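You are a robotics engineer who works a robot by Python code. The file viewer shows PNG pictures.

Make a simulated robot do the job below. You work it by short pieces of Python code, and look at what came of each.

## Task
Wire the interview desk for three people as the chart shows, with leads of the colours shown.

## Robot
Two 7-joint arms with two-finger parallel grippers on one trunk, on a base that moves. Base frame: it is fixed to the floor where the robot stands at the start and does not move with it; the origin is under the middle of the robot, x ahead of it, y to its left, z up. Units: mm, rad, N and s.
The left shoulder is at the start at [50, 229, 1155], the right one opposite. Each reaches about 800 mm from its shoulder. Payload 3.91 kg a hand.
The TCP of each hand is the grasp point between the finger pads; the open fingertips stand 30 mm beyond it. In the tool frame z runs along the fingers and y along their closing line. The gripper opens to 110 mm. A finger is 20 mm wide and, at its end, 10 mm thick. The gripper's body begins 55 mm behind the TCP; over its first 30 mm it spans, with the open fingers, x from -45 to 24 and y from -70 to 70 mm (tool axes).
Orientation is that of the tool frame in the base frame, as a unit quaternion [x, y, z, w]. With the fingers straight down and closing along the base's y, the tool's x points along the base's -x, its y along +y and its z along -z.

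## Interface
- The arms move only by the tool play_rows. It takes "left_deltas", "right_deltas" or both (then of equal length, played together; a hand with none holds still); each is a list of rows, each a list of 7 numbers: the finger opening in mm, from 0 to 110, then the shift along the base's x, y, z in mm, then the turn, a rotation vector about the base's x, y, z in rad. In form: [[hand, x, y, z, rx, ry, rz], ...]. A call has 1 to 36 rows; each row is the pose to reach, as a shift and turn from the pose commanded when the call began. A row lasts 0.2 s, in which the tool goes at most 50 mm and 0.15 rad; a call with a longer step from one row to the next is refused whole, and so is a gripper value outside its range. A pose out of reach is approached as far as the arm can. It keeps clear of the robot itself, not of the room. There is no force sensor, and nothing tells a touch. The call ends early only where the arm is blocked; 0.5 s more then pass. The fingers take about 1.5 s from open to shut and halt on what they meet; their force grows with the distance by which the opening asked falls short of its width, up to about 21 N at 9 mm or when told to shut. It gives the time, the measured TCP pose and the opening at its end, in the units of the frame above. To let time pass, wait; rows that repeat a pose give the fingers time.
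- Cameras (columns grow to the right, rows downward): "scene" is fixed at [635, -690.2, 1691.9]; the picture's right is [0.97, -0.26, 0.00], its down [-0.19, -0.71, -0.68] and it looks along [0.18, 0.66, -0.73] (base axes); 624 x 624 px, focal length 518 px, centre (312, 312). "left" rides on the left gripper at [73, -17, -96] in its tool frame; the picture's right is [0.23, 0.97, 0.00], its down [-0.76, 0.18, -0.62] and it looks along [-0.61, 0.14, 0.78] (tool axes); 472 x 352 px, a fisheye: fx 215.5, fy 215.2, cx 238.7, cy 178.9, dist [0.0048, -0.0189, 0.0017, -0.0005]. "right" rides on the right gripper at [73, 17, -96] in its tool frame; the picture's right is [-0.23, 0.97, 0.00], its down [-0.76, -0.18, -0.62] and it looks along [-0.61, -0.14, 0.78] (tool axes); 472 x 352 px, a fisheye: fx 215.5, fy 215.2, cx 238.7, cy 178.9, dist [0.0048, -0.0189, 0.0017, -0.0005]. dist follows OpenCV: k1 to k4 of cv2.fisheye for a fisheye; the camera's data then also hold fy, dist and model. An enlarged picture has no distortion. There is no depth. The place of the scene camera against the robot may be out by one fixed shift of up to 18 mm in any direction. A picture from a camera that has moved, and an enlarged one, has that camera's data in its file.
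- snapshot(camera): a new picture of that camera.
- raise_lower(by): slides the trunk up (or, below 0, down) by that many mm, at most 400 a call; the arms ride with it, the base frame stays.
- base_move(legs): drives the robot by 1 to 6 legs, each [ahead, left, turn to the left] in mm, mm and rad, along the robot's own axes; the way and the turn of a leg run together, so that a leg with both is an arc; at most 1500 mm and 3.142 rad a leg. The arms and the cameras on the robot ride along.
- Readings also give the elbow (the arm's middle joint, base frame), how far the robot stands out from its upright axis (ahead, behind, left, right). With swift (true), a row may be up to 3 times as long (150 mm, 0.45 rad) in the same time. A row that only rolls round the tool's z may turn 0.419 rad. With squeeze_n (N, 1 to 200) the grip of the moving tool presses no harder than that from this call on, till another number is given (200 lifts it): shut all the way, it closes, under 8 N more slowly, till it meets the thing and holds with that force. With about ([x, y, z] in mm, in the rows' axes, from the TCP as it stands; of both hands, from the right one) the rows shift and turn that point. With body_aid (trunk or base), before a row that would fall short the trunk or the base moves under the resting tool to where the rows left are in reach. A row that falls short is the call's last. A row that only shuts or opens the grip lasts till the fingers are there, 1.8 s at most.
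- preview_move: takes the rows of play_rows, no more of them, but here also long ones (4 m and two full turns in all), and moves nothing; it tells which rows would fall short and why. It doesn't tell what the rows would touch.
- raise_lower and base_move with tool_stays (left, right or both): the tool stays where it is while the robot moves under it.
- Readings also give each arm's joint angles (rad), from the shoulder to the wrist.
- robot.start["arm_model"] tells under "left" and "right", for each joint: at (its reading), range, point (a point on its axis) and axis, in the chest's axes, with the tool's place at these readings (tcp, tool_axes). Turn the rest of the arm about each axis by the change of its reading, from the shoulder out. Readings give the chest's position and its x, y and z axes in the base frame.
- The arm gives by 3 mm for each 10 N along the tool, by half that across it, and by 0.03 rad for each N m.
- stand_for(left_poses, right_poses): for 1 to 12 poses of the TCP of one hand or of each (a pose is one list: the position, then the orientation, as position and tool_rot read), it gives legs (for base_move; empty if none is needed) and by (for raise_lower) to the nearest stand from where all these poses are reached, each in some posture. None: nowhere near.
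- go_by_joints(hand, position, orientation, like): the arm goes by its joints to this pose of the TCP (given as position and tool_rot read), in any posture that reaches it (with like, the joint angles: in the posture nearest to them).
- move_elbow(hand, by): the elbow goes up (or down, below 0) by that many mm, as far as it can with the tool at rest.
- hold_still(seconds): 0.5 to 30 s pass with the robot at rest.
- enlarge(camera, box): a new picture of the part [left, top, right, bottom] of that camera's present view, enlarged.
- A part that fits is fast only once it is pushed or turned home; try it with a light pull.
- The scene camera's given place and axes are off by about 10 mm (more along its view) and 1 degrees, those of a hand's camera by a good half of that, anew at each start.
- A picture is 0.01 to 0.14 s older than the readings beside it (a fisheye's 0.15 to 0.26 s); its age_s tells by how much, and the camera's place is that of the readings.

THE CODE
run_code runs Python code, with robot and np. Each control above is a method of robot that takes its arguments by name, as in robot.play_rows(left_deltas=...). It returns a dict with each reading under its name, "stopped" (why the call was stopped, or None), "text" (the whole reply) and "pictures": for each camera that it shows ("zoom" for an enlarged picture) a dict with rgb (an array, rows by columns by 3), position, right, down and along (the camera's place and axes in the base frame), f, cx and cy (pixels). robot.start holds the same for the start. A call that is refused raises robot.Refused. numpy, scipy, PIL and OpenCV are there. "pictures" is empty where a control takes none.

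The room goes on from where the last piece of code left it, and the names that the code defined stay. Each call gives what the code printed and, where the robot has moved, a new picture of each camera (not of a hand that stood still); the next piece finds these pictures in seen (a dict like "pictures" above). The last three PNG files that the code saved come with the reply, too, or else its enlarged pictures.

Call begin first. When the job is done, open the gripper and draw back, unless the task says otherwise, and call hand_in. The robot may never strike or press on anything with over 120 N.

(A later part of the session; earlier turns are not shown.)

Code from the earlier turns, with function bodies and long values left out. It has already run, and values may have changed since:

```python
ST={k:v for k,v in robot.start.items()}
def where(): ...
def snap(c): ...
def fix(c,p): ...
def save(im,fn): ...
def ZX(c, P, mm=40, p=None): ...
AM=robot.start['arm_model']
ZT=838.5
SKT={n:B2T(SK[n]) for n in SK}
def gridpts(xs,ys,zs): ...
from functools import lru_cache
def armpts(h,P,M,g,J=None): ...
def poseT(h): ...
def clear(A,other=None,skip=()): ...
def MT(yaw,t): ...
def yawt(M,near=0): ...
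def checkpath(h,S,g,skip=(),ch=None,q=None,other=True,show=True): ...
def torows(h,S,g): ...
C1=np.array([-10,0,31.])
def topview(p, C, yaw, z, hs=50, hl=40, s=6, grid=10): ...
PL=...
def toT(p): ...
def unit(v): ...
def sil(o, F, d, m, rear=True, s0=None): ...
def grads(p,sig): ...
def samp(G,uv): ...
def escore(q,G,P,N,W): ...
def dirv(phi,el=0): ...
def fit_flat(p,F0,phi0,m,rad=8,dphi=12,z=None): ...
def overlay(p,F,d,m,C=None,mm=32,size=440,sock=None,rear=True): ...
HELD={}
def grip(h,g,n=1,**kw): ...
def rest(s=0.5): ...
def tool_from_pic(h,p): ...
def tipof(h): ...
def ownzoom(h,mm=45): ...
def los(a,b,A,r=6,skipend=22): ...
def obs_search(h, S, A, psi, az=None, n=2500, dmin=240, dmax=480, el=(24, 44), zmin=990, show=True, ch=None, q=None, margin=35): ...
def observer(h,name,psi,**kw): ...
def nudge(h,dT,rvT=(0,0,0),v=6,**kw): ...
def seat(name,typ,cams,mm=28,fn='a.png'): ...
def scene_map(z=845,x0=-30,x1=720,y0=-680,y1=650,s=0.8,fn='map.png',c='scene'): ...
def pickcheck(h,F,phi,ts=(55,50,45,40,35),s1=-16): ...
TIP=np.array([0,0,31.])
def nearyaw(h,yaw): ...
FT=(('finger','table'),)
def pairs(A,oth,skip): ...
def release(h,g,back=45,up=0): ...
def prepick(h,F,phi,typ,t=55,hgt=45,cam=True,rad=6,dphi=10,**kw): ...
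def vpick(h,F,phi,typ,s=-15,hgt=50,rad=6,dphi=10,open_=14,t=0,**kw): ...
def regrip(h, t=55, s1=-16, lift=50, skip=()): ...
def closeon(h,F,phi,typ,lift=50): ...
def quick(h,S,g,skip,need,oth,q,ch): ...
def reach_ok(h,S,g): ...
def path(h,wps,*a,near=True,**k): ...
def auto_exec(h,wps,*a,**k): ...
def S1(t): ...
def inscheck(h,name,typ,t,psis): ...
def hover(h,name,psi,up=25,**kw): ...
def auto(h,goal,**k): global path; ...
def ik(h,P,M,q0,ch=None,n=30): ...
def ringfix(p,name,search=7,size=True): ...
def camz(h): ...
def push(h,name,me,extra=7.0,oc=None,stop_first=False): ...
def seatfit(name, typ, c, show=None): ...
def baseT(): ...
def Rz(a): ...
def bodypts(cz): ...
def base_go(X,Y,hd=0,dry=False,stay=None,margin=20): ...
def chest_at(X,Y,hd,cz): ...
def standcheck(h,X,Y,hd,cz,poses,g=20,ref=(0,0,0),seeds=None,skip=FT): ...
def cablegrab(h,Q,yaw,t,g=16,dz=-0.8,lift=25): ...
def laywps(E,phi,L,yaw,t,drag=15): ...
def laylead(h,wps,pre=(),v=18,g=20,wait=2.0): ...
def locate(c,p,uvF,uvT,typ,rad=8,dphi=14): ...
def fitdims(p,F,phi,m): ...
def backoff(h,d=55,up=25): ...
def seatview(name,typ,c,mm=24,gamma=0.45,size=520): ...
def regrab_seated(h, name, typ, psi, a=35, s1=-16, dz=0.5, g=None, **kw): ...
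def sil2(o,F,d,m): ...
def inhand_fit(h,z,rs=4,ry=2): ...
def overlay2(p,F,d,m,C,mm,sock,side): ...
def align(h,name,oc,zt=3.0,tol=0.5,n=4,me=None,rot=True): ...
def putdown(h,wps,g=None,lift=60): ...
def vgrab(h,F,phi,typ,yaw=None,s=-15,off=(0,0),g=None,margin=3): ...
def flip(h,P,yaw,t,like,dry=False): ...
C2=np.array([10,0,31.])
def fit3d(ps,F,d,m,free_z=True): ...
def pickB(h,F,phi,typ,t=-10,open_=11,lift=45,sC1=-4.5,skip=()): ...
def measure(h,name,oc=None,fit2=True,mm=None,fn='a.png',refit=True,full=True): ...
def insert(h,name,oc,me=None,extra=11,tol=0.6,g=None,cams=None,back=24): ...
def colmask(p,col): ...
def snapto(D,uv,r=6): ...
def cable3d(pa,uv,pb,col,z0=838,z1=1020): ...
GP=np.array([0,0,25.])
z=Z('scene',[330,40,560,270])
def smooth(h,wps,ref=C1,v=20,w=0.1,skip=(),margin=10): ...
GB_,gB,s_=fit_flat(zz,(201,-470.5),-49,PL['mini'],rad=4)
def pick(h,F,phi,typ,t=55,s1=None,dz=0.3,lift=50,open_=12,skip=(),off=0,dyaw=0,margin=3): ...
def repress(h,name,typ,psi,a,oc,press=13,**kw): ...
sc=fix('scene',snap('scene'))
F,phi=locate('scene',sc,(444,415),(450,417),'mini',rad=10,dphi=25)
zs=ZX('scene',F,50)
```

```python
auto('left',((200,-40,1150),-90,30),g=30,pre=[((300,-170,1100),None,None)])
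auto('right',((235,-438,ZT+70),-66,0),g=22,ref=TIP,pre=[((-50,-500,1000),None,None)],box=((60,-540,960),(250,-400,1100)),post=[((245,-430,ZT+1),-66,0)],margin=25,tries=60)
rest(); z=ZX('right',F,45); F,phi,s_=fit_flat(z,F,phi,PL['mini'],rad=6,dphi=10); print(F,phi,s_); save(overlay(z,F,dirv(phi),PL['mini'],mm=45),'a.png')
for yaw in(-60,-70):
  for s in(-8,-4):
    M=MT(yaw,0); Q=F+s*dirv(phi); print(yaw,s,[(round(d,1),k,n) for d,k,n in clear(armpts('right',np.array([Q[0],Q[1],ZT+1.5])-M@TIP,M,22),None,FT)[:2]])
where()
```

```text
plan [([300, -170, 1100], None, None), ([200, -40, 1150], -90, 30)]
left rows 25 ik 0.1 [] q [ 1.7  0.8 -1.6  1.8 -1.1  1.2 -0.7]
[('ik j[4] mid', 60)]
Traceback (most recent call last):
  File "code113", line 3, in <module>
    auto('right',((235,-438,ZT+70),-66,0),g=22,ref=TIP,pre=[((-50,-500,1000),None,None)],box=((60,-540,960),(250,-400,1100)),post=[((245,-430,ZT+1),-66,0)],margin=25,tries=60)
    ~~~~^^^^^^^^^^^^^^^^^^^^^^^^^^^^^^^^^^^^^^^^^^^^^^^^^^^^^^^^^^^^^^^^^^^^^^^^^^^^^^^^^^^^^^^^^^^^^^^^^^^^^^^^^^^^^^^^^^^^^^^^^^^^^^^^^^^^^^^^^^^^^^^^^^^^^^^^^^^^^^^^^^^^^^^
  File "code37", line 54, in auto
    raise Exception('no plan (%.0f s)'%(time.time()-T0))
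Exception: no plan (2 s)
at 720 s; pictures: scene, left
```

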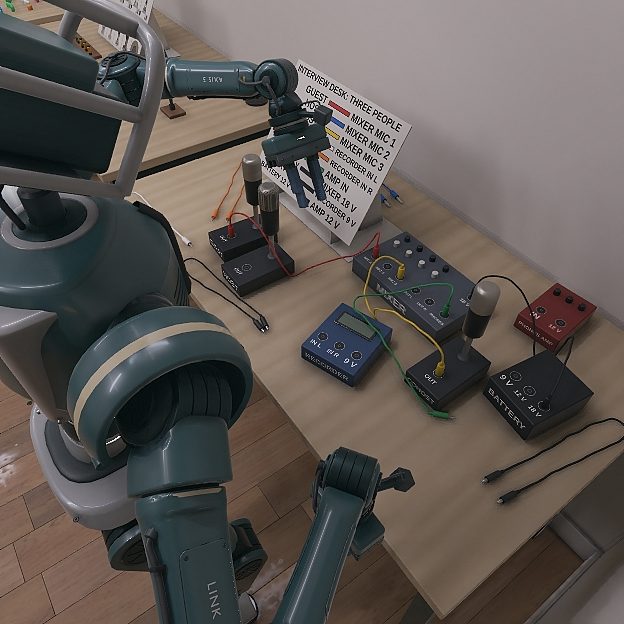

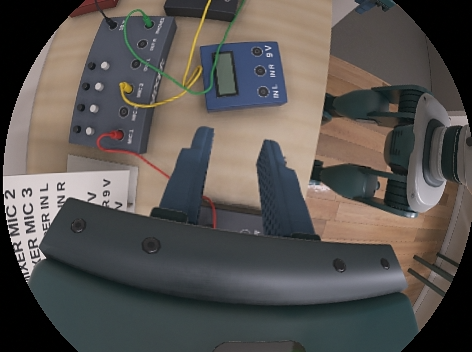

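```python
auto('right',((235,-438,ZT+70),-66,0),g=22,ref=TIP,pre=[((60,-480,905),None,None)],box=((60,-540,900),(250,-400,1000)),post=[((245,-430,ZT+1),-66,0)],margin=25,tries=60)
rest(); z=ZX('right',F,45); F,phi,s_=fit_flat(z,F,phi,PL['mini'],rad=6,dphi=10); print(F,phi,s_); save(overlay(z,F,dirv(phi),PL['mini'],mm=45),'a.png')
for yaw in(-60,-70):
  for s in(-8,-4):
    M=MT(yaw,0); Q=F+s*dirv(phi); print(yaw,s,[(round(d,1),k,n) for d,k,n in clear(armpts('right',np.array([Q[0],Q[1],ZT+1.5])-M@TIP,M,22),None,FT)[:2]])
where()
```

```text
plan [([60, -480, 905], None, None), ([235, -438, 908], -66, 0)]
right rows 14 ik 0.2 [(32, 'finger', 'cobase', 13), (39, 'upper', 'wallR', 1)] q [ 1.   0.8 -1.1  1.5 -1.9  1.6  1.8]
[ 246.42 -430.11  844.15] -47.70171177174084 1.26
-60 -8 [(-1.5, 'finger', 'cobase'), (39.4, 'body', 'comic')]
-60 -4 [(1.5, 'finger', 'cobase'), (38.6, 'body', 'comic')]
-70 -8 [(1.9, 'finger', 'cobase'), (38.1, 'body', 'comic')]
-70 -4 [(4.9, 'finger', 'cobase'), (36.3, 'body', 'comic')]
left T [ 201.6  -38.1 1150.6] z [ 0.   -0.5  -0.86] x [ 0.   -0.86  0.5 ] g 30.5 elb [  10.  285. 1274.] q [ 1.67  0.83 -1.5   1.77 -1.16  1.28 -0.65]
right T [ 232.6 -438.8  938.6] z [-0.01 -0.   -1.  ] x [ 0.41 -0.91 -0.  ] g 22.1 elb [ -32. -570. 1076.] q [ 0.74  0.67 -0.68  1.55 -2.21  1.8   1.67]
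base T [-259. -160.] hd 0.1 chest z 1249.0 t 723.8
at 724 s; pictures: scene, right, a.png
```

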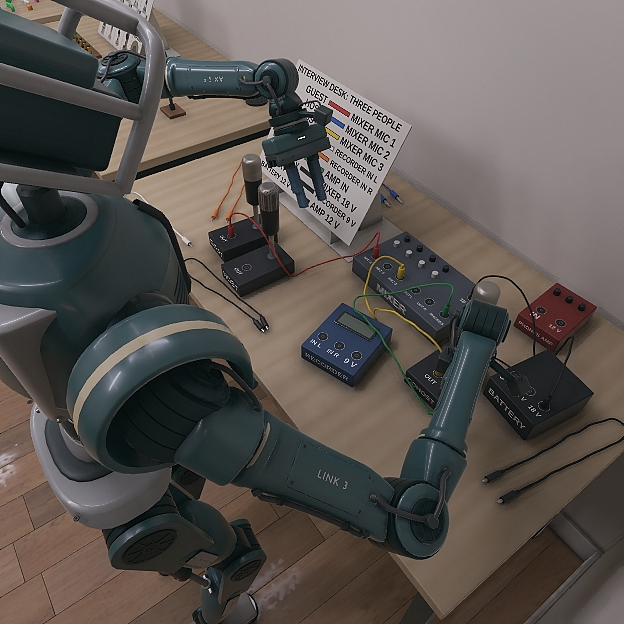

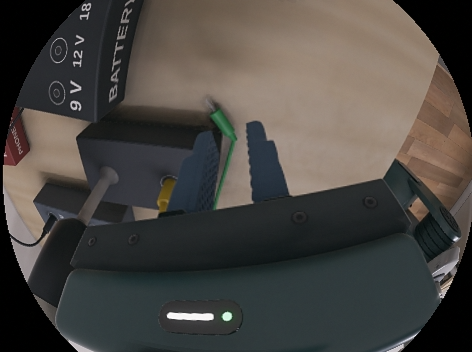

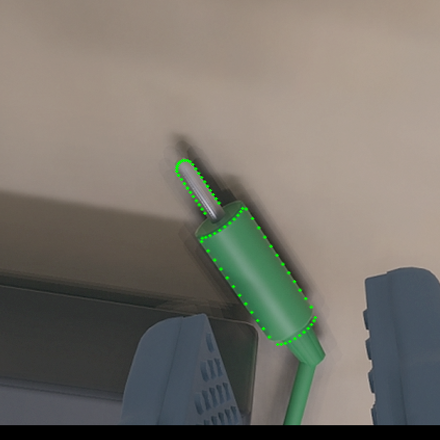

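```python
vgrab('right',F,phi,'mini',yaw=-66,s=-4,off=(-1.5,-1),g=23,margin=2.5)
F,phi=putdown('right',[((225,-436,ZT+6),None,0),((170,-425,ZT+10),-62,0),((160,-420,ZT+1.5),-62,0)])
pickcheck('left',F,phi,(55,50))
```

```text
right rows 9 ik 0.3 [(4, 'finger', 'cobase', 8)] q [ 1.   0.7 -1.2  1.4 -2.   1.4  1.8]
t: 726.0
left_position: [837.1, 77.4, 1151.0]
left_tool_rot: [0.791, -0.554, 0.214, 0.149]
left_grip_width: 30.5
left_joint angles: [1.67, 0.833, -1.497, 1.766, -1.164, 1.276, -0.654]
left_elbow: [549.2, 316.1, 1273.8]
right_position: [1012.5, -274.6, 882.3]
right_tool_rot: [0.919, -0.394, 0.007, -0.009]
right_grip_width: 20.6
right_joint angles: [0.696, 0.607, -0.731, 1.417, -2.288, 1.637, 1.634]
right_elbow: [796.1, -488.6, 1059.0]
right joints allow a turn about the tool's z of: [1.745, -4.712]
trunk travel left (down, up): [-470.0, 33.0]
robot x, y, heading: [448.2, -193.9, 0.35]
stands out: [566.0, 295.0, 509.0, 468.0]
chest position: [443.4, -195.0, 1251.3]
chest axes: [[0.9395, 0.3425, 0.002], [-0.3425, 0.9395, -0.0006], [-0.0021, -0.0001, 1.0]]
Traceback (most recent call last):
  File "code115", line 2, in <module>
    vgrab('right',F,phi,'mini',yaw=-66,s=-4,off=(-1.5,-1),g=23,margin=2.5)
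    ~~~~~^^^^^^^^^^^^^^^^^^^^^^^^^^^^^^^^^^^^^^^^^^^^^^^^^^^^^^^^^^^^^^^^^
  File "code80", line 4, in vgrab
    path(h,[((Q[0],Q[1],ZT+55),yaw,0),((Q[0],Q[1],ZT+1.5),yaw,0)],g=g,ref=TIP,v=10,skip=FT,margin=margin)
    ~~~~^^^^^^^^^^^^^^^^^^^^^^^^^^^^^^^^^^^^^^^^^^^^^^^^^^^^^^^^^^^^^^^^^^^^^^^^^^^^^^^^^^^^^^^^^^^^^^^^^
  File "code40", line 9, in path
    return _path(h,out,*a,**k)
  File "code22", line 112, in path
    if r['stopped'] or e>tol: print(r['text']); raise Exception('off by %.1f'%e)
                                                ^^^^^^^^^^^^^^^^^^^^^^^^^^^^^^^^
Exception: off by 11.5
at 726 s; pictures: scene, right
```

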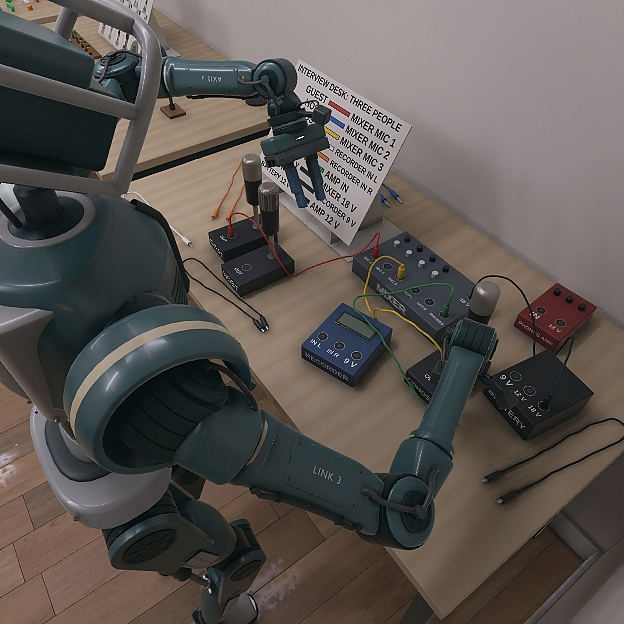

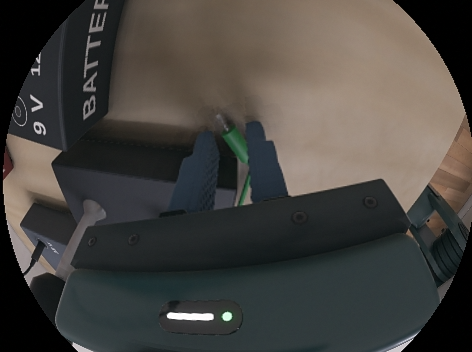

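```python
print(poseT('right'))
r=nudge('right',(0,0,50),(0,0,0))
where()
```

```text
(array([ 244.17, -428.02,  882.3 ]), array([[ 0.4 , -0.92,  0.02],
       [-0.92, -0.4 ,  0.  ],
       [ 0.01, -0.02, -1.  ]]))
left T [ 200.9  -37.4 1151.4] z [ 0.   -0.5  -0.86] x [ 0.   -0.86  0.5 ] g 30.5 elb [  10.  285. 1274.] q [ 1.67  0.83 -1.5   1.77 -1.16  1.28 -0.65]
right T [ 244.9 -428.3  920.5] z [ 0.   -0.01 -1.  ] x [ 0.4  -0.92  0.01] g 22.1 elb [ -25. -559. 1071.] q [ 0.75  0.62 -0.72  1.48 -2.25  1.74  1.66]
base T [-259. -160.] hd 0.1 chest z 1249.7 t 728.8
at 729 s; pictures: scene, right
```

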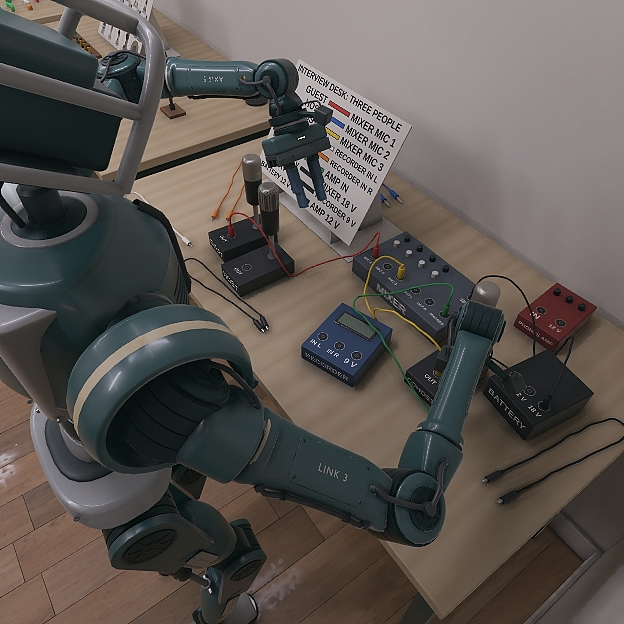

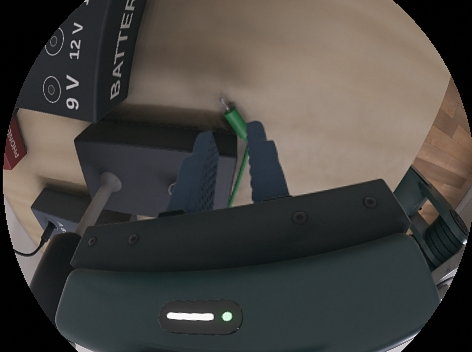

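```python
import inspect
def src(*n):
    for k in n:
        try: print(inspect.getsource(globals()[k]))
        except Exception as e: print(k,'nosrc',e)
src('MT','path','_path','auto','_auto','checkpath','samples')
print(C1,C2,TIP,GP,FT)
```

```text
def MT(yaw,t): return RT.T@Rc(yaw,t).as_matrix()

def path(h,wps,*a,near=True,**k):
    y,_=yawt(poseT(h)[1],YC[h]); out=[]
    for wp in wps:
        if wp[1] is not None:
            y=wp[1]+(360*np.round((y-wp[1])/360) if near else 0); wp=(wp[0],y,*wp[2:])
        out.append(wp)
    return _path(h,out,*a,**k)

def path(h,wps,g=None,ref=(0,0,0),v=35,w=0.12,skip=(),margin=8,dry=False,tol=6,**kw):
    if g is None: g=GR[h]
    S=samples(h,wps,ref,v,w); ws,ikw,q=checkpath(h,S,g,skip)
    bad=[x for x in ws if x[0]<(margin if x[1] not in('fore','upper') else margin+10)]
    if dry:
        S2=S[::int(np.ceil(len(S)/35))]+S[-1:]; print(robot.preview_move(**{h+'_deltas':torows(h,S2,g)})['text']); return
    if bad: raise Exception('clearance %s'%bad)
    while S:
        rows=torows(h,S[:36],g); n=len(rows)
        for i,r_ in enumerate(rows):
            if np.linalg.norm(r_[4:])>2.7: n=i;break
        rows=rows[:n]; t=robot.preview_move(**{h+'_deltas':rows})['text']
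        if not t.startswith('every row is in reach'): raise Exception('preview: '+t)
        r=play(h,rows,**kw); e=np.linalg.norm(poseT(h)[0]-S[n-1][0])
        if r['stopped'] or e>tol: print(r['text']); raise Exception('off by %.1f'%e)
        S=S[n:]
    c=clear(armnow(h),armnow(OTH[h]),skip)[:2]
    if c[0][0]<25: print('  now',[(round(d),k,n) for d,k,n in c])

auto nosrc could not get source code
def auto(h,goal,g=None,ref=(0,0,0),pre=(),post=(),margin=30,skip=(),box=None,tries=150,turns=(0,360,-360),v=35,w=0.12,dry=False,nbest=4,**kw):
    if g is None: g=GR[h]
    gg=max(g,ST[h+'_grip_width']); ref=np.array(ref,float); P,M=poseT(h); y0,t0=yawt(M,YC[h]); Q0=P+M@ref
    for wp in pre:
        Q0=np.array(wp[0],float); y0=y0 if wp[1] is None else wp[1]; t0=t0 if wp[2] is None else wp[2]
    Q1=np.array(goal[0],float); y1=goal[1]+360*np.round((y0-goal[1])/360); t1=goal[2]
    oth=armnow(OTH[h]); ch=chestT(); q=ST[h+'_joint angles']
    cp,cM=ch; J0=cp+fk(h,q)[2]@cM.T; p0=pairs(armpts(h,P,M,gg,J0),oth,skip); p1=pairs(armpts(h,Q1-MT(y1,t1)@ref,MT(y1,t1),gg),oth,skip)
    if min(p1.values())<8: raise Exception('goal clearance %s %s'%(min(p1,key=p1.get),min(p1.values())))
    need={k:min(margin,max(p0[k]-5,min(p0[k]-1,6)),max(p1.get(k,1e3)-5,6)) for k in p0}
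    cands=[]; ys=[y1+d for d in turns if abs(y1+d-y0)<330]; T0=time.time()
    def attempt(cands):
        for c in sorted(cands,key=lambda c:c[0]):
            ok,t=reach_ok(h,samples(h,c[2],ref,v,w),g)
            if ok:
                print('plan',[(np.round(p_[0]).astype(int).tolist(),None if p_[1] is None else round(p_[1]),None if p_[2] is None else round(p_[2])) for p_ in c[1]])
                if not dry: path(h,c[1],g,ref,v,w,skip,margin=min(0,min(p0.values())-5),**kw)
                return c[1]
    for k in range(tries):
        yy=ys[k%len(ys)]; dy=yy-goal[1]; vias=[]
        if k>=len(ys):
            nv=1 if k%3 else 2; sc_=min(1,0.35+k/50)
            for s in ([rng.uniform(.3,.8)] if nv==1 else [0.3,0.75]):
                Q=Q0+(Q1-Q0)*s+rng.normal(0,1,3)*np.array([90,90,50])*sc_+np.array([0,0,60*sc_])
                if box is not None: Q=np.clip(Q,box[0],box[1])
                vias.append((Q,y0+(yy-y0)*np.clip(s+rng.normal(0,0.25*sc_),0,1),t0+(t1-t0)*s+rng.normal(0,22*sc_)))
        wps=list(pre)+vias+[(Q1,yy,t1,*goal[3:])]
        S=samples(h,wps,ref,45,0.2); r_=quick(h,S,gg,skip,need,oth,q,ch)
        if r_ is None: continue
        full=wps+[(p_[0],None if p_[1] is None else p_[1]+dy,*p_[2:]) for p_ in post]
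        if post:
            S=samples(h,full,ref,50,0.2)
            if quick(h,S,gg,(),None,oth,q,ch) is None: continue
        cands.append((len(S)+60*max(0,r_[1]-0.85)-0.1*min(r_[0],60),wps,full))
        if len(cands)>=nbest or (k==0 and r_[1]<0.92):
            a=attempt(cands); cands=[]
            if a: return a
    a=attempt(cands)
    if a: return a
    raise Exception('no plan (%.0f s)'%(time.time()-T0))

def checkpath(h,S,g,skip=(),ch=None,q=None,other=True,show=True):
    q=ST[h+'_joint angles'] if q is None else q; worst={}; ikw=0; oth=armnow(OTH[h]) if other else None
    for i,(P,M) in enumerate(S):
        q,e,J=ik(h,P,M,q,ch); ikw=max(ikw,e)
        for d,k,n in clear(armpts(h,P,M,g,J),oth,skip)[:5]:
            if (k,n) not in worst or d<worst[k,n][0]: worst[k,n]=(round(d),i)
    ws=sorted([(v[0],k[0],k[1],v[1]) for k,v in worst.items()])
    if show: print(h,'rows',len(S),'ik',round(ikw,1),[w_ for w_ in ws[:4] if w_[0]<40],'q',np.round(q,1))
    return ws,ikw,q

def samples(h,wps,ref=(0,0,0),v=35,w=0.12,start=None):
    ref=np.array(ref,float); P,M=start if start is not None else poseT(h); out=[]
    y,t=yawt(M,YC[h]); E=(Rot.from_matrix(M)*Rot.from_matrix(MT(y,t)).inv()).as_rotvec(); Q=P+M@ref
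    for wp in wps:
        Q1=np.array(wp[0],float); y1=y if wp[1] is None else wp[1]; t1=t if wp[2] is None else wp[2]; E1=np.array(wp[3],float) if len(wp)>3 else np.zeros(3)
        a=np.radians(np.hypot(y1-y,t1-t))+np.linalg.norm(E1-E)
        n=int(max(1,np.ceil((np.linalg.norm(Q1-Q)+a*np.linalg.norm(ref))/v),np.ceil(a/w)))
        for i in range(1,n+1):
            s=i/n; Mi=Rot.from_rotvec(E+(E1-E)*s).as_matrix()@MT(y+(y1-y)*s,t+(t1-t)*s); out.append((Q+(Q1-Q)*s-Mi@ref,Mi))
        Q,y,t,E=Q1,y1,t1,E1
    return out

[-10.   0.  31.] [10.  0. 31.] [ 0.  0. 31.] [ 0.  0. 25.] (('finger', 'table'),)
at 729 s; pictures: none, as the robot has not moved
```

```python
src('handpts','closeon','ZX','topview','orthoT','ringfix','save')
grip('right',40,2)
z=ZX('right',np.array([250,-410,860.]),90)
F,phi,s_=fit_flat(z,np.array([246.4,-430.1,844]),-47.7,PL['mini'],rad=8,dphi=15); print(F,phi,s_)
save(overlay(z,F,dirv(phi),PL['mini'],mm=70,size=600),'a.png')
save(ZX('scene',np.array([300,-400,880.]),200)['rgb'],'b.png')
```

```text
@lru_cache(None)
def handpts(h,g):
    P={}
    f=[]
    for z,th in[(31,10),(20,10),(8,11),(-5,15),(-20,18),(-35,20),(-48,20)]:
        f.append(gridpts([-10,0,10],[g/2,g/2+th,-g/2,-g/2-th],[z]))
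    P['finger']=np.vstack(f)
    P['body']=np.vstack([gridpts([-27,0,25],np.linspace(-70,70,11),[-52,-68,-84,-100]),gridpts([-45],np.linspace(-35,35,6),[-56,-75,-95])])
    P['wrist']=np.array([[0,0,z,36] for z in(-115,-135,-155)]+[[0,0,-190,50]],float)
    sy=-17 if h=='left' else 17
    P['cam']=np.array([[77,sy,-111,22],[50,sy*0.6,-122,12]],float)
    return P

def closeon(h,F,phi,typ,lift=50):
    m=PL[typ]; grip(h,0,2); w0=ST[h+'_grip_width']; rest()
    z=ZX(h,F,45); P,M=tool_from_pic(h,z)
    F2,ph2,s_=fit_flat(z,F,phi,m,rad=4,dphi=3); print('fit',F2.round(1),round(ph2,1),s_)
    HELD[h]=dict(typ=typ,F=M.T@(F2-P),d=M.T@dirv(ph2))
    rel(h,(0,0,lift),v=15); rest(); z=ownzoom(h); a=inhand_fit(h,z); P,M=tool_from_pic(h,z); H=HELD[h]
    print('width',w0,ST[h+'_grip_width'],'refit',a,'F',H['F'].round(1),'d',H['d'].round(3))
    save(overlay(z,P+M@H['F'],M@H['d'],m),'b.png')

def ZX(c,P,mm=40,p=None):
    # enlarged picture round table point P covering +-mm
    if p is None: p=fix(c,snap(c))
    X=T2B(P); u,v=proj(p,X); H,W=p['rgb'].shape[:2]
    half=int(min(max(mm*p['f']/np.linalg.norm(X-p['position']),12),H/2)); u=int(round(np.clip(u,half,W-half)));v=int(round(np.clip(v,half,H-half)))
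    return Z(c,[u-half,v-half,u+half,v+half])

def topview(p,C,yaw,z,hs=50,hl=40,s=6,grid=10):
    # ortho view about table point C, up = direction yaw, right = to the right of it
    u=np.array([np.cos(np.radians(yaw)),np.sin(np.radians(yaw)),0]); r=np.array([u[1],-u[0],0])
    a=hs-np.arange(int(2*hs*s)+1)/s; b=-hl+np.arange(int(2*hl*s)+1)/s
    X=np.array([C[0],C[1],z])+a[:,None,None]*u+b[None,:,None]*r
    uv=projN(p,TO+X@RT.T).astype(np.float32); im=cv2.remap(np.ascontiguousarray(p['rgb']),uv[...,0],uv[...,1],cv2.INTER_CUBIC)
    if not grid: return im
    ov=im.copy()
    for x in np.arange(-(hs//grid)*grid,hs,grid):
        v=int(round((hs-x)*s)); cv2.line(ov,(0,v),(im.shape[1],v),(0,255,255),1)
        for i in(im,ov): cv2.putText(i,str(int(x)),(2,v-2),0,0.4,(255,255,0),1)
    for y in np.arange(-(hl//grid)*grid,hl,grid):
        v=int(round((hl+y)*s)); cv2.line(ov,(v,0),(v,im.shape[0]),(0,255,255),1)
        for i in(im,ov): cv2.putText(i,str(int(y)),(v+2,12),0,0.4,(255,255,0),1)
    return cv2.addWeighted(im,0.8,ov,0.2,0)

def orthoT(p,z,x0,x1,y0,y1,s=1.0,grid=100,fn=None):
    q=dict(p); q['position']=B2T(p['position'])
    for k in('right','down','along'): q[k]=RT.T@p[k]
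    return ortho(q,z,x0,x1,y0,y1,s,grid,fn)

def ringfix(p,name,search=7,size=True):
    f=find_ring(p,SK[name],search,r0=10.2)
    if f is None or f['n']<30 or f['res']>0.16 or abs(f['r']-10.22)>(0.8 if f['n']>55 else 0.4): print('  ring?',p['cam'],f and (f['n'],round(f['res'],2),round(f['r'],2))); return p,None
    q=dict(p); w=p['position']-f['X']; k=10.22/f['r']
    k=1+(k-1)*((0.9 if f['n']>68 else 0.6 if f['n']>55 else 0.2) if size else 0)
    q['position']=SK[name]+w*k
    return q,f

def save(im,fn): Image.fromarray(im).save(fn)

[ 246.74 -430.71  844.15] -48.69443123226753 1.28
at 730 s; pictures: scene, right, a.png, b.png
```

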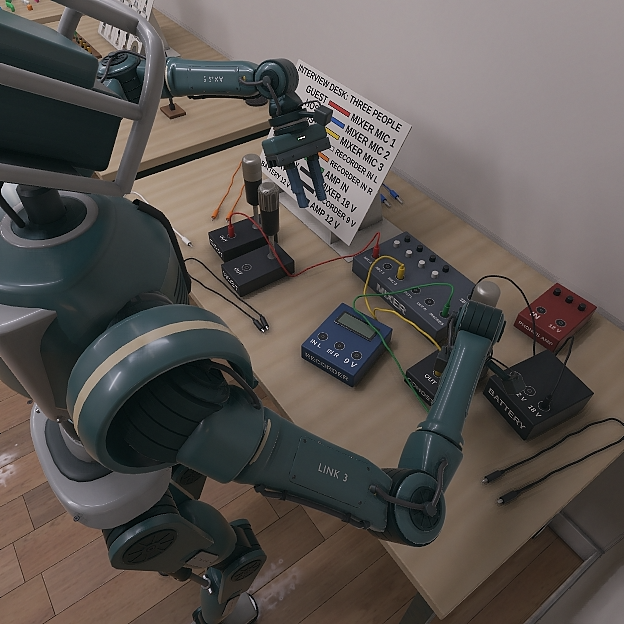

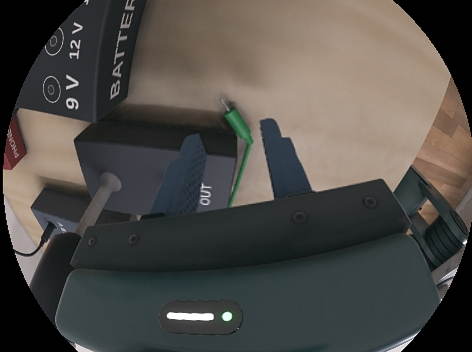

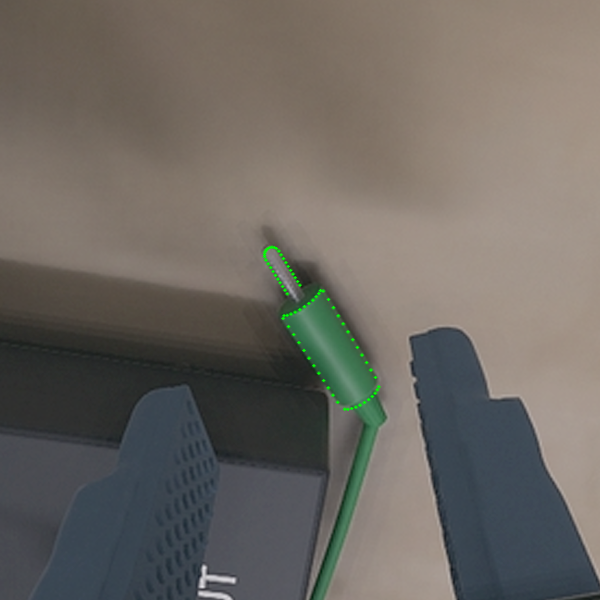

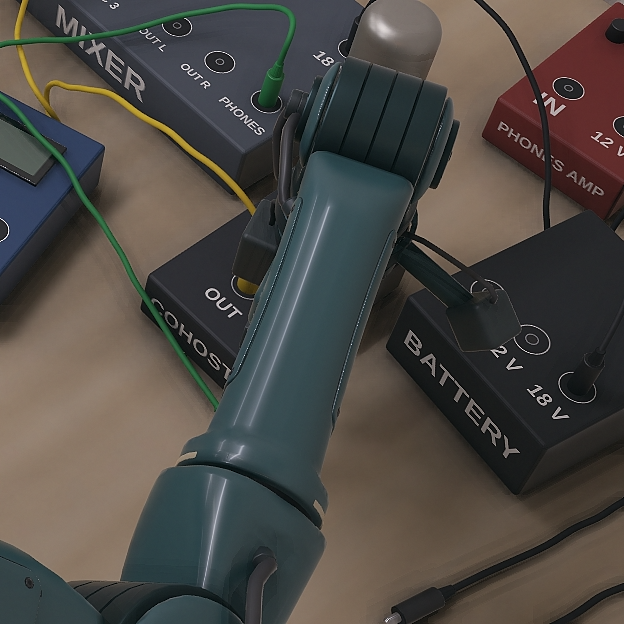

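```python
@lru_cache(None)
def handpts(h,g):
    P={}
    f=[]
    for z,th in[(31,10),(20,10),(10,11),(3,11),(2.5,18),(-8,19),(-20,22),(-35,23),(-48,23)]:
        f.append(gridpts([-10,-5,0,5,10],[g/2,g/2+th/2,g/2+th,-g/2,-g/2-th/2,-g/2-th],[z]))
    P['finger']=np.vstack(f)
    P['body']=np.vstack([gridpts([-27,0,25],np.linspace(-70,70,11),[-52,-68,-84,-100]),gridpts([-45],np.linspace(-35,35,6),[-56,-75,-95])])
    P['wrist']=np.array([[0,0,z,36] for z in(-115,-135,-155)]+[[0,0,-190,50]],float)
    sy=-17 if h=='left' else 17
    P['cam']=np.array([[77,sy,-111,22],[50,sy*0.6,-122,12]],float)
    return P
for h in('left','right'):
    print(h,np.round(AM[h]['range'],2).tolist())
    for t in (55,50): print('t',t); inscheck(h,'AIN','mini',t,(70,90,100,110,125,140))
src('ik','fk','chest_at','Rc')
```

```text
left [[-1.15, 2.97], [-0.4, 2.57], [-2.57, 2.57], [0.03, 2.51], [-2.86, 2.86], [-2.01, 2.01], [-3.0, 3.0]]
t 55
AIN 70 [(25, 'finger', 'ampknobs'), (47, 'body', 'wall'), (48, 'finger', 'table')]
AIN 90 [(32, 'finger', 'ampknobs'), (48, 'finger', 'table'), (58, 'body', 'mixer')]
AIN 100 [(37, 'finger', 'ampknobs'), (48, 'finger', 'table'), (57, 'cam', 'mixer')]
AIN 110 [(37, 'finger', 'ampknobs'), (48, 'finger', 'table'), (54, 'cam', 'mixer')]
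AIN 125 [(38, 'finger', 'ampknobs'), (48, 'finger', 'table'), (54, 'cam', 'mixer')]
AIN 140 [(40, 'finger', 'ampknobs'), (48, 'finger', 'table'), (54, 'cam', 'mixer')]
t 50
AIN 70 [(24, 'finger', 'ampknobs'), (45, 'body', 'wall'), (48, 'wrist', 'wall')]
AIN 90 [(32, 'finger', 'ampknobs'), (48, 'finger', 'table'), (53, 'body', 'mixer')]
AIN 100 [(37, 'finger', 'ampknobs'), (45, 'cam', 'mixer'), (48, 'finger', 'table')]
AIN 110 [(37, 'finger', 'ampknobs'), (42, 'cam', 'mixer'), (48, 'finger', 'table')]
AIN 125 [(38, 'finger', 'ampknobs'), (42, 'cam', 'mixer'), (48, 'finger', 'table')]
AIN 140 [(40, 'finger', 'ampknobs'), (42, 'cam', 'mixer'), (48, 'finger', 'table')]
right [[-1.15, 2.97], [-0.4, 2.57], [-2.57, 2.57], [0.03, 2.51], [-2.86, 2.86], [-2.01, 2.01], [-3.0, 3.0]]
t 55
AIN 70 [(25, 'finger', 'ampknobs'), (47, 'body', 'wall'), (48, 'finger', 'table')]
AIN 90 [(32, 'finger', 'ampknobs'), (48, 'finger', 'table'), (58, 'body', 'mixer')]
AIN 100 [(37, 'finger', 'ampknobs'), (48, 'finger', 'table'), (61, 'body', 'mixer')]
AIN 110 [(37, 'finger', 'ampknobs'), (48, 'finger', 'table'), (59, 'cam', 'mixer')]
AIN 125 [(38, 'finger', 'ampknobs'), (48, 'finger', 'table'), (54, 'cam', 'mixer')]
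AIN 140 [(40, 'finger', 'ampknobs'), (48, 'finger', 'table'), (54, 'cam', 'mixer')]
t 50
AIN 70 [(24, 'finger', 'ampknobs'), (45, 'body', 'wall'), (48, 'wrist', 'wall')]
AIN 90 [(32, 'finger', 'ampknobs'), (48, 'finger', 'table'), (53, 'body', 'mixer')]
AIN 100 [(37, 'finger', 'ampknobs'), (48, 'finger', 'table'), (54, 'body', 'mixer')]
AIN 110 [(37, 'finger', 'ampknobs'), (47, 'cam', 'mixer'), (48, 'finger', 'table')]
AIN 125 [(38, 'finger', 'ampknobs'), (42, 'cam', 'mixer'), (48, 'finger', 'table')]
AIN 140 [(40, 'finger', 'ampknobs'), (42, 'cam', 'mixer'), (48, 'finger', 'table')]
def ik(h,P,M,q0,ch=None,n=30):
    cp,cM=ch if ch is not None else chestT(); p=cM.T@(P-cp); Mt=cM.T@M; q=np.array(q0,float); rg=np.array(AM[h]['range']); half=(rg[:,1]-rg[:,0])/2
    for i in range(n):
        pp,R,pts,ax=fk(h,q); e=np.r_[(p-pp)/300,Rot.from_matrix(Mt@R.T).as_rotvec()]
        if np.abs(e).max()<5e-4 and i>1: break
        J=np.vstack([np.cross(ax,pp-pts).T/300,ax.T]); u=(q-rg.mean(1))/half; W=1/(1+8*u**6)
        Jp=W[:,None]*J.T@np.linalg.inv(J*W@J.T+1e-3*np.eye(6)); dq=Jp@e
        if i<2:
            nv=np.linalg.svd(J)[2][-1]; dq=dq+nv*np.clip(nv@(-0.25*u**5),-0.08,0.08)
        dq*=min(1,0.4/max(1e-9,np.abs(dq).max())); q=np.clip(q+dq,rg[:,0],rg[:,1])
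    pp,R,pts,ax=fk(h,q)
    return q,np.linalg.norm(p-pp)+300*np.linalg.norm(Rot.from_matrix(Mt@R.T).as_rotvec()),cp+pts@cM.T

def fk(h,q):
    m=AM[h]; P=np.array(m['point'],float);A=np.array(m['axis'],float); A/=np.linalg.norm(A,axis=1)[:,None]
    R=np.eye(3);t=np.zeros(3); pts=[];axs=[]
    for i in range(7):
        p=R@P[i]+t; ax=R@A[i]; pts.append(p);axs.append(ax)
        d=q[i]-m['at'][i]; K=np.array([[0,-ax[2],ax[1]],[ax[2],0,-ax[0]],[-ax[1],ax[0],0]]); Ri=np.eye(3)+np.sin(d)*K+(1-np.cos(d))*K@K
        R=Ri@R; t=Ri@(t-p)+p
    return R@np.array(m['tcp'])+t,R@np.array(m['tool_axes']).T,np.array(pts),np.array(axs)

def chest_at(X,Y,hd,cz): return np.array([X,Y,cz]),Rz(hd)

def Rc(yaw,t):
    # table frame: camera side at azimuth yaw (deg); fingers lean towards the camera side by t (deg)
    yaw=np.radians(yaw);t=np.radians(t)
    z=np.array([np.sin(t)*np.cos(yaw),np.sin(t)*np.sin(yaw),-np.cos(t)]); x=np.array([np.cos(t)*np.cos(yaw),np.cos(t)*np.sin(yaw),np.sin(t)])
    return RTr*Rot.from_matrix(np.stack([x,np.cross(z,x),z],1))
at 730 s; pictures: none, as the robot has not moved
```

```python
F=np.array([246.7,-430.7,844.15]);phi=-48.7
for yaw in(-49,-55,-60):
  for s in (6,8,10):
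    Q=F+s*dirv(phi); M=MT(yaw,0); P=np.array([Q[0],Q[1],ZT+2.5])-M@TIP
    print(yaw,s,[(round(d,1),k,n) for d,k,n in clear(armpts('right',P,M,11),None,FT)[:2]])
Q=F+10.5*dirv(phi)
path('right',[((Q[0],Q[1],ZT+55),-52,0)],g=11,ref=TIP,v=10,skip=FT,margin=3); rest()
z=ZX('right',F,45); save(z['rgb'],'a.png')
P,M=tool_from_pic('right',z); print(P+M@TIP, fit_flat(z,F,phi,PL['mini'],rad=4,dphi=5))
```

```text
-49 6 [(7.6, 'finger', 'cobase'), (37.9, 'body', 'comic')]
-49 8 [(9.1, 'finger', 'cobase'), (37.5, 'body', 'comic')]
-49 10 [(10.6, 'finger', 'cobase'), (37.2, 'body', 'comic')]
-55 6 [(9.0, 'finger', 'cobase'), (37.2, 'body', 'comic')]
-55 8 [(10.5, 'finger', 'cobase'), (37.1, 'body', 'comic')]
-55 10 [(12.0, 'finger', 'cobase'), (36.2, 'body', 'bat')]
-60 6 [(10.3, 'finger', 'cobase'), (36.1, 'body', 'bat')]
-60 8 [(11.8, 'finger', 'cobase'), (34.9, 'body', 'bat')]
-60 10 [(13.3, 'finger', 'cobase'), (33.8, 'body', 'bat')]
right rows 3 ik 0.3 [(15, 'finger', 'cobase', 0), (37, 'body', 'comic', 2)] q [ 0.9  0.7 -1.   1.4 -2.1  1.6  1.5]
  now [(21, 'finger', 'cobase'), (36, 'body', 'comic')]
[ 253.34 -437.95  893.11] (array([ 248.34, -431.64,  844.15]), -48.4405509656122, 1.16)
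at 732 s; pictures: scene, right, a.png
```

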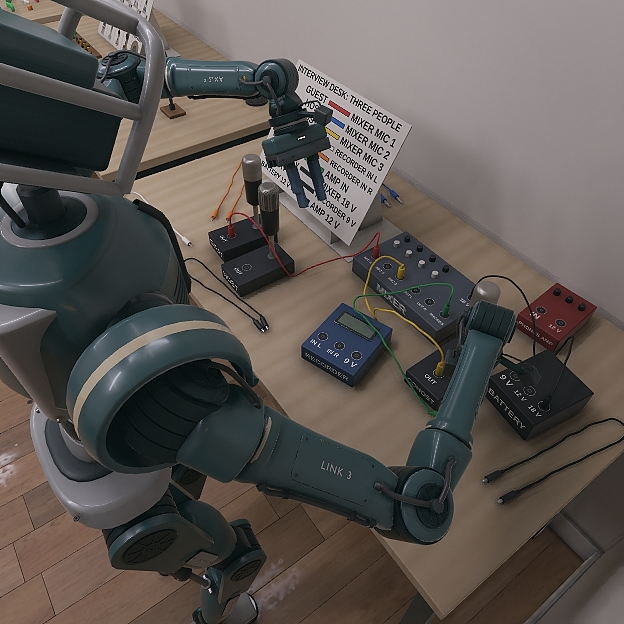

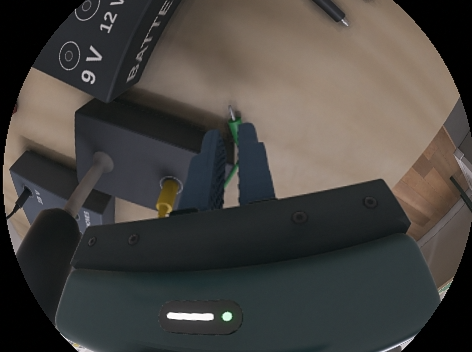

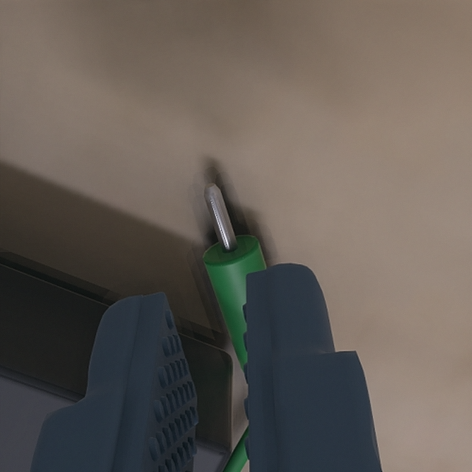

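```python
F=np.array([247.5,-431.2,844.15]);phi=-48.6
Q=F+13*dirv(phi)
path('right',[((Q[0],Q[1],ZT+2),-50,0)],g=12,ref=TIP,v=8,skip=FT,margin=3); print(poseT('right')[0])
grip('right',0,2); print(ST['right_grip_width'])
HELD['right']=dict(typ='mini',F=np.array([-13.,0,31-3.6]),d=np.array([1.,0,0]))
path('right',[((Q[0]-4,Q[1]-10,ZT+8),-55,0),((215,-462,ZT+8),-60,0),((170,-466,ZT+8),-70,0)],ref=TIP,v=12,skip=FT,margin=3); rest()
save(ZX('right',np.array([165,-450,850.]),70)['rgb'],'a.png')
```

```text
right rows 7 ik 0.3 [(13, 'finger', 'cobase', 4), (36, 'body', 'comic', 0), (37, 'body', 'bat', 6)] q [ 1.   0.7 -1.2  1.3 -2.   1.4  1.4]
  now [(13, 'finger', 'cobase'), (37, 'body', 'comic')]
[ 255.61 -440.47  871.  ]
2.2
right rows 11 ik 0.3 [(22, 'finger', 'cobase', 0), (37, 'body', 'bat', 0)] q [ 0.9  1.  -1.2  1.7 -2.   1.4  1.9]
at 737 s; pictures: scene, right, a.png
```

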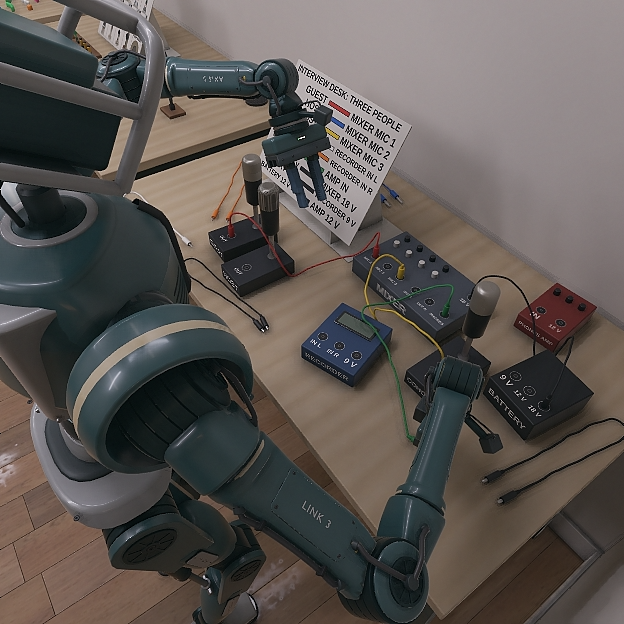

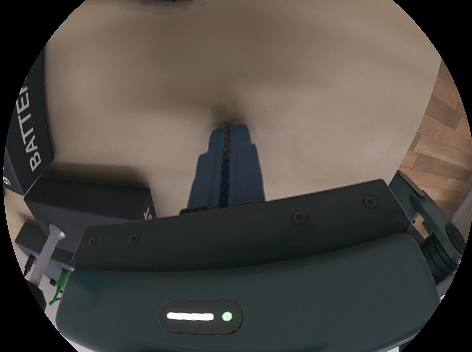

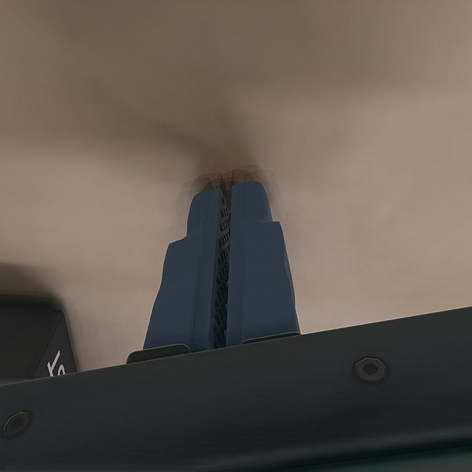

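```python
Fg,phg=putdown('right',[((170,-466,ZT+2),-70,0)],g=34,lift=60)
save(ZX('scene',np.array([250,-340,860.]),220)['rgb'],'b.png')
```

```text
right rows 1 ik 0.0 [] q [ 0.5  0.8 -0.7  1.7 -2.2  1.6  1.8]
lies at [ 178.6 -450.4  844.2] -72.3 1.2
at 741 s; pictures: scene, right, c.png, b.png
```

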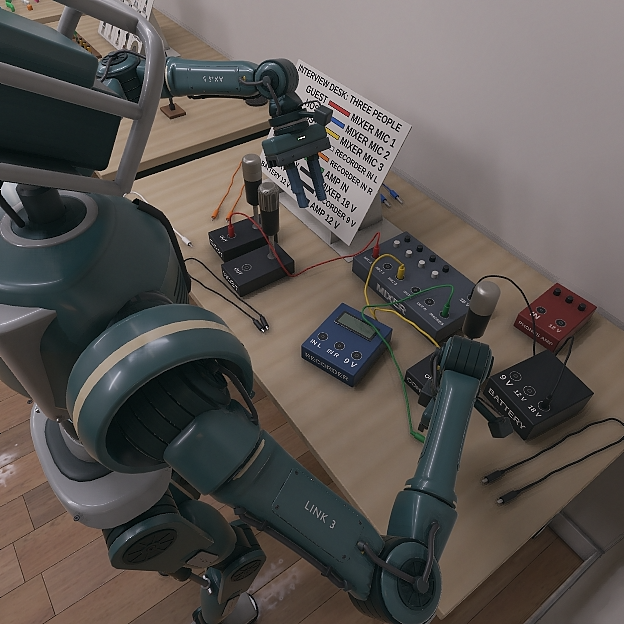

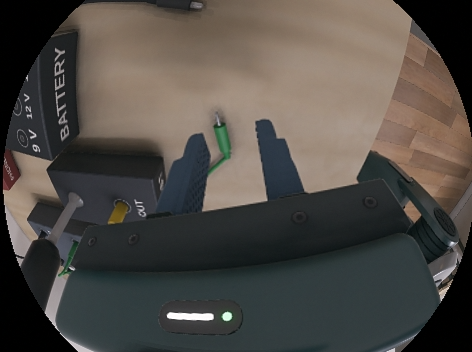

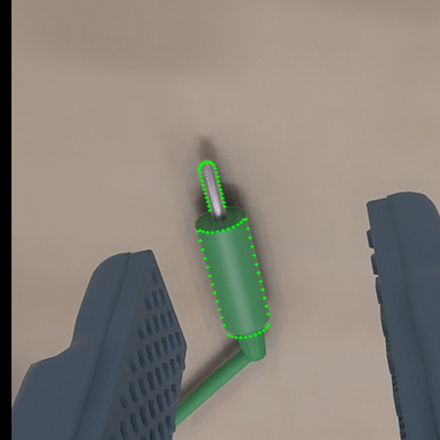

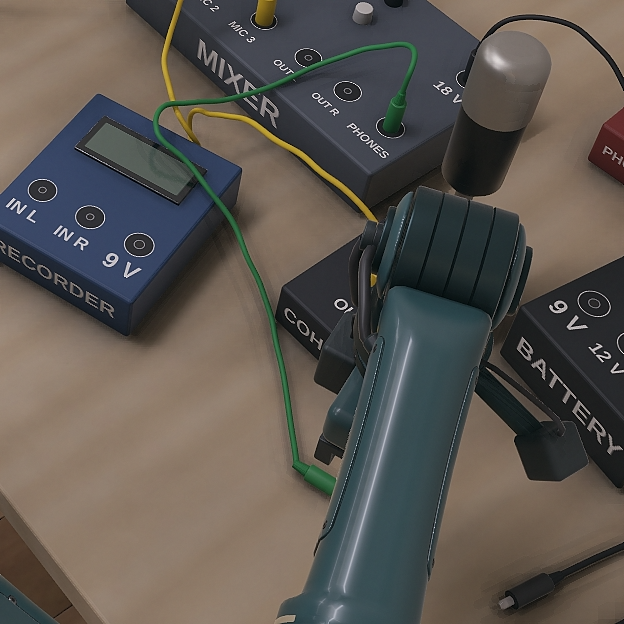

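```python
def interp(wps,ref,v=45,w=0.2):
    ref=np.array(ref,float); out=[]
    for a,b in zip(wps[:-1],wps[1:]):
        Qa,Qb=np.array(a[0],float),np.array(b[0],float)
        n=int(max(1,np.ceil(np.linalg.norm(Qb-Qa)/v),np.ceil(np.radians(np.hypot(b[1]-a[1],b[2]-a[2]))/w)))
        for i in range(0 if not out else 1,n+1):
            s=i/n; M=MT(a[1]+(b[1]-a[1])*s,a[2]+(b[2]-a[2])*s); out.append((Qa+(Qb-Qa)*s-M@ref,M))
    return out
SEEDS=[[1.6,.5,-1.5,1.5,-1.5,1.2,0],[1.6,.5,-1.5,1.5,1.2,-1.2,0],[1.6,.5,-1.5,1.5,0,1.,0],[1.6,.5,-1.5,1.5,-1.5,1.2,2],[1.6,.5,-1.5,1.5,-1.5,1.2,-2],[1.6,.5,-1.5,1.5,1.2,-1.2,2],[1.6,.5,-1.5,1.5,1.2,-1.2,-2]]
def seqcheck(h,st,cz,wps,ref,g=14,seeds=None,show=True,skip=FT):
    ch=chest_at(*st,cz); S=interp(wps,ref); rg=np.array(AM[h]['range']); res=[]; starts=[]
    for q0 in seeds or SEEDS:
        q,e,J=ik(h,*S[0],q0,ch,n=80)
        for _ in range(4): q,e,J=ik(h,*S[0],q,ch,n=20)
        if e>1 or any(np.abs(q-a).max()<0.8 for a in starts): continue
        starts.append(q); qs=q; ew=0; lim=0; c=(1e3,'','')
        for P,M in S:
            q,e,J=ik(h,P,M,q,ch); ew=max(ew,e); u=np.abs((q-rg.mean(1))/(rg[:,1]-rg[:,0])*2); lim=max(lim,u.max())
            c=min(c,clear(armpts(h,P,M,g,J),None,skip)[0])
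        res.append((round(ew,1),round(lim,2),(round(c[0]),*c[1:]),qs.round(1),q.round(1)))
    if show:
        for r in res: print(h,st,cz,r)
    return res
Fg=np.array([178.6,-450.4,844.15]); phg=-72.3
pickcheck('left',Fg,phg,(55,50))
Qp=Fg-16*dirv(phg); Qp[2]=ZT; Qi=SKT['AIN']+[0,0,16]
for h,sts in (('left',[(-200,-250,-35),(-200,-300,-40),(-200,-200,-40)]),('right',[(-200,20,41),(-200,-60,41),(-210,-140,40)])):
  for st in sts:
    for sg in (0,-360):
        print('turn',sg)
        seqcheck(h,st,1130,[(Qp,phg,55),(Qp+[0,0,100],phg,50),((330,-200,1040),(phg+105+sg)/2,0),((520,-330,1020),105+sg,-30),(Qi+[0,0,60],105+sg,-35),(Qi,105+sg,-35)],C1)
```

```text
55 [(21, 'body', 'cobase'), (22, 'body', 'table'), (33, 'wrist', 'rec')]
50 [(20, 'body', 'cobase'), (29, 'body', 'table'), (38, 'finger', 'cobase')]
turn 0
left (-200, -250, -35) 1130 (np.float64(0.2), np.float64(0.99), (-15, 'upper', 'table'), array([ 0.2,  0.7, -0.7,  2.3, -2.8,  1. ,  0.4]), array([ 1.4,  0.7, -1.4,  0.6, -1.2,  1.1,  2.3]))
left (-200, -250, -35) 1130 (np.float64(0.2), np.float64(0.96), (4, 'finger', 'amp'), array([ 1.3,  0.9, -1.9,  2.3,  0. , -0.9, -1.7]), array([ 1.4,  0.6, -1.3,  0.6,  1.8, -1.1, -0.9]))
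left (-200, -250, -35) 1130 (np.float64(528.1), np.float64(1.0), (-47, 'upper', 'table'), array([-0.2, -0.1, -0.2,  2.3,  0.3, -1.3,  2.6]), array([ 1.7,  0.1,  2.3,  0.8, -1.6, -1.1,  3. ]))
turn -360
left (-200, -250, -35) 1130 (np.float64(284.9), np.float64(1.0), (-15, 'upper', 'table'), array([ 0.2,  0.7, -0.7,  2.3, -2.8,  1. ,  0.4]), array([ 1.3,  0.7, -1. ,  0.7, -1.6,  1.2, -3. ]))
left (-200, -250, -35) 1130 (np.float64(881.2), np.float64(1.0), (3, 'upper', 'hostmic'), array([ 1.3,  0.9, -1.9,  2.3,  0. , -0.9, -1.7]), array([ 1.4,  0.7, -1.4,  0.6,  1.9, -1.1, -0.9]))
left (-200, -250, -35) 1130 (np.float64(0.3), np.float64(1.0), (-54, 'upper', 'table'), array([-0.2, -0.1, -0.2,  2.3,  0.3, -1.3,  2.6]), array([ 1.3,  0.6, -1.1,  0.6,  1.7, -1.2, -0.8]))
turn 0
left (-200, -300, -40) 1130 (np.float64(98.6), np.float64(1.0), (-12, 'upper', 'table'), array([-0.2,  0.7, -0.3,  2.5, -2.8,  1. ,  0.3]), array([ 1.3,  1. , -1.2,  0.9, -1.4,  1.1,  2.3]))
left (-200, -300, -40) 1130 (np.float64(110.8), np.float64(1.0), (4, 'finger', 'amp'), array([ 1.1,  1.2, -1.9,  2.5, -0.1, -0.8, -1.8]), array([ 1.3,  1. , -1.2,  0.9,  1.8, -1.1, -0.8]))
left (-200, -300, -40) 1130 (np.float64(466.6), np.float64(1.0), (-69, 'upper', 'table'), array([-0.4, -0. ,  0. ,  2.5,  0.5, -1.3,  2.6]), array([ 1.8,  0.2,  2.3,  1. , -1.6, -1.2,  3. ]))
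turn -360
left (-200, -300, -40) 1130 (np.float64(277.2), np.float64(1.0), (-12, 'upper', 'table'), array([-0.2,  0.7, -0.3,  2.5, -2.8,  1. ,  0.3]), array([ 1.1,  0.9, -0.9,  0.9, -1.6,  1.2, -3. ]))
left (-200, -300, -40) 1130 (np.float64(899.7), np.float64(1.0), (3, 'upper', 'hostmic'), array([ 1.1,  1.2, -1.9,  2.5, -0.1, -0.8, -1.8]), array([ 1.4,  1. , -1.4,  0.9,  1.9, -1. , -0.8]))
left (-200, -300, -40) 1130 (np.float64(79.7), np.float64(1.0), (-60, 'upper', 'table'), array([-0.4, -0. ,  0. ,  2.5,  0.5, -1.3,  2.6]), array([ 1.1,  0.9, -0.9,  0.9,  1.6, -1.2, -0.8]))
turn 0
left (-200, -200, -40) 1130 (np.float64(0.1), np.float64(0.9), (4, 'finger', 'amp'), array([ 1.3,  0.8, -1.9,  2.3,  0.1, -0.9, -1.7]), array([ 1.4,  0.7, -1.3,  0.7,  1.8, -1.1, -0.8]))
left (-200, -200, -40) 1130 (np.float64(538.7), np.float64(1.0), (-42, 'upper', 'table'), array([-0.1, -0.2, -0.2,  2.3,  0.2, -1.3,  2.7]), array([ 1.7,  0.1,  2.3,  0.8, -1.6, -1.1,  3. ]))
turn -360
left (-200, -200, -40) 1130 (np.float64(854.6), np.float64(1.0), (4, 'finger', 'amp'), array([ 1.3,  0.8, -1.9,  2.3,  0.1, -0.9, -1.7]), array([ 1.4,  0.7, -1.4,  0.7,  1.8, -1. , -0.8]))
left (-200, -200, -40) 1130 (np.float64(1.1), np.float64(1.0), (-49, 'upper', 'table'), array([-0.1, -0.2, -0.2,  2.3,  0.2, -1.3,  2.7]), array([ 1.3,  0.7, -1.1,  0.7,  1.6, -1.1, -0.8]))
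turn 0
right (-200, 20, 41) 1130 (np.float64(141.4), np.float64(1.0), (4, 'finger', 'amp'), array([ 0.9,  2.2, -2.1,  2.4, -2.9,  1.4,  2.8]), array([-1. ,  2. ,  0.1,  0.9, -1.4,  1.1, -1.5]))
right (-200, 20, 41) 1130 (np.float64(487.1), np.float64(1.0), (4, 'finger', 'amp'), array([ 1. ,  2.3, -2.2,  2.4,  0.3, -1.5, -0.5]), array([-0.9,  1.9,  0.2,  0.9,  1.6, -1.2, -3. ]))
right (-200, 20, 41) 1130 (np.float64(840.0), np.float64(1.0), (4, 'finger', 'amp'), array([-0.5,  2.1, -1.3,  2.4, -2.8,  1.2, -2.8]), array([-1.2,  2.2, -0.7,  0.1, -2.9, -1.7, -3. ]))
turn -360
right (-200, 20, 41) 1130 (np.float64(393.9), np.float64(1.0), (-6, 'fore', 'comic'), array([ 0.9,  2.2, -2.1,  2.4, -2.9,  1.4,  2.8]), array([-1.2,  2.6, -1.3,  1.1,  1.1,  0.7,  3. ]))
right (-200, 20, 41) 1130 (np.float64(20.5), np.float64(1.0), (4, 'finger', 'amp'), array([ 1. ,  2.3, -2.2,  2.4,  0.3, -1.5, -0.5]), array([-1. ,  2. ,  0.2,  0.9,  1.7, -1.1,  1.7]))
right (-200, 20, 41) 1130 (np.float64(424.6), np.float64(1.0), (4, 'finger', 'amp'), array([-0.5,  2.1, -1.3,  2.4, -2.8,  1.2, -2.8]), array([-1.2,  2.5, -0.9,  0.9, -2.9, -0.8,  1.1]))
turn 0
turn -360
turn 0
turn -360
at 741 s; pictures: none, as the robot has not moved
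```

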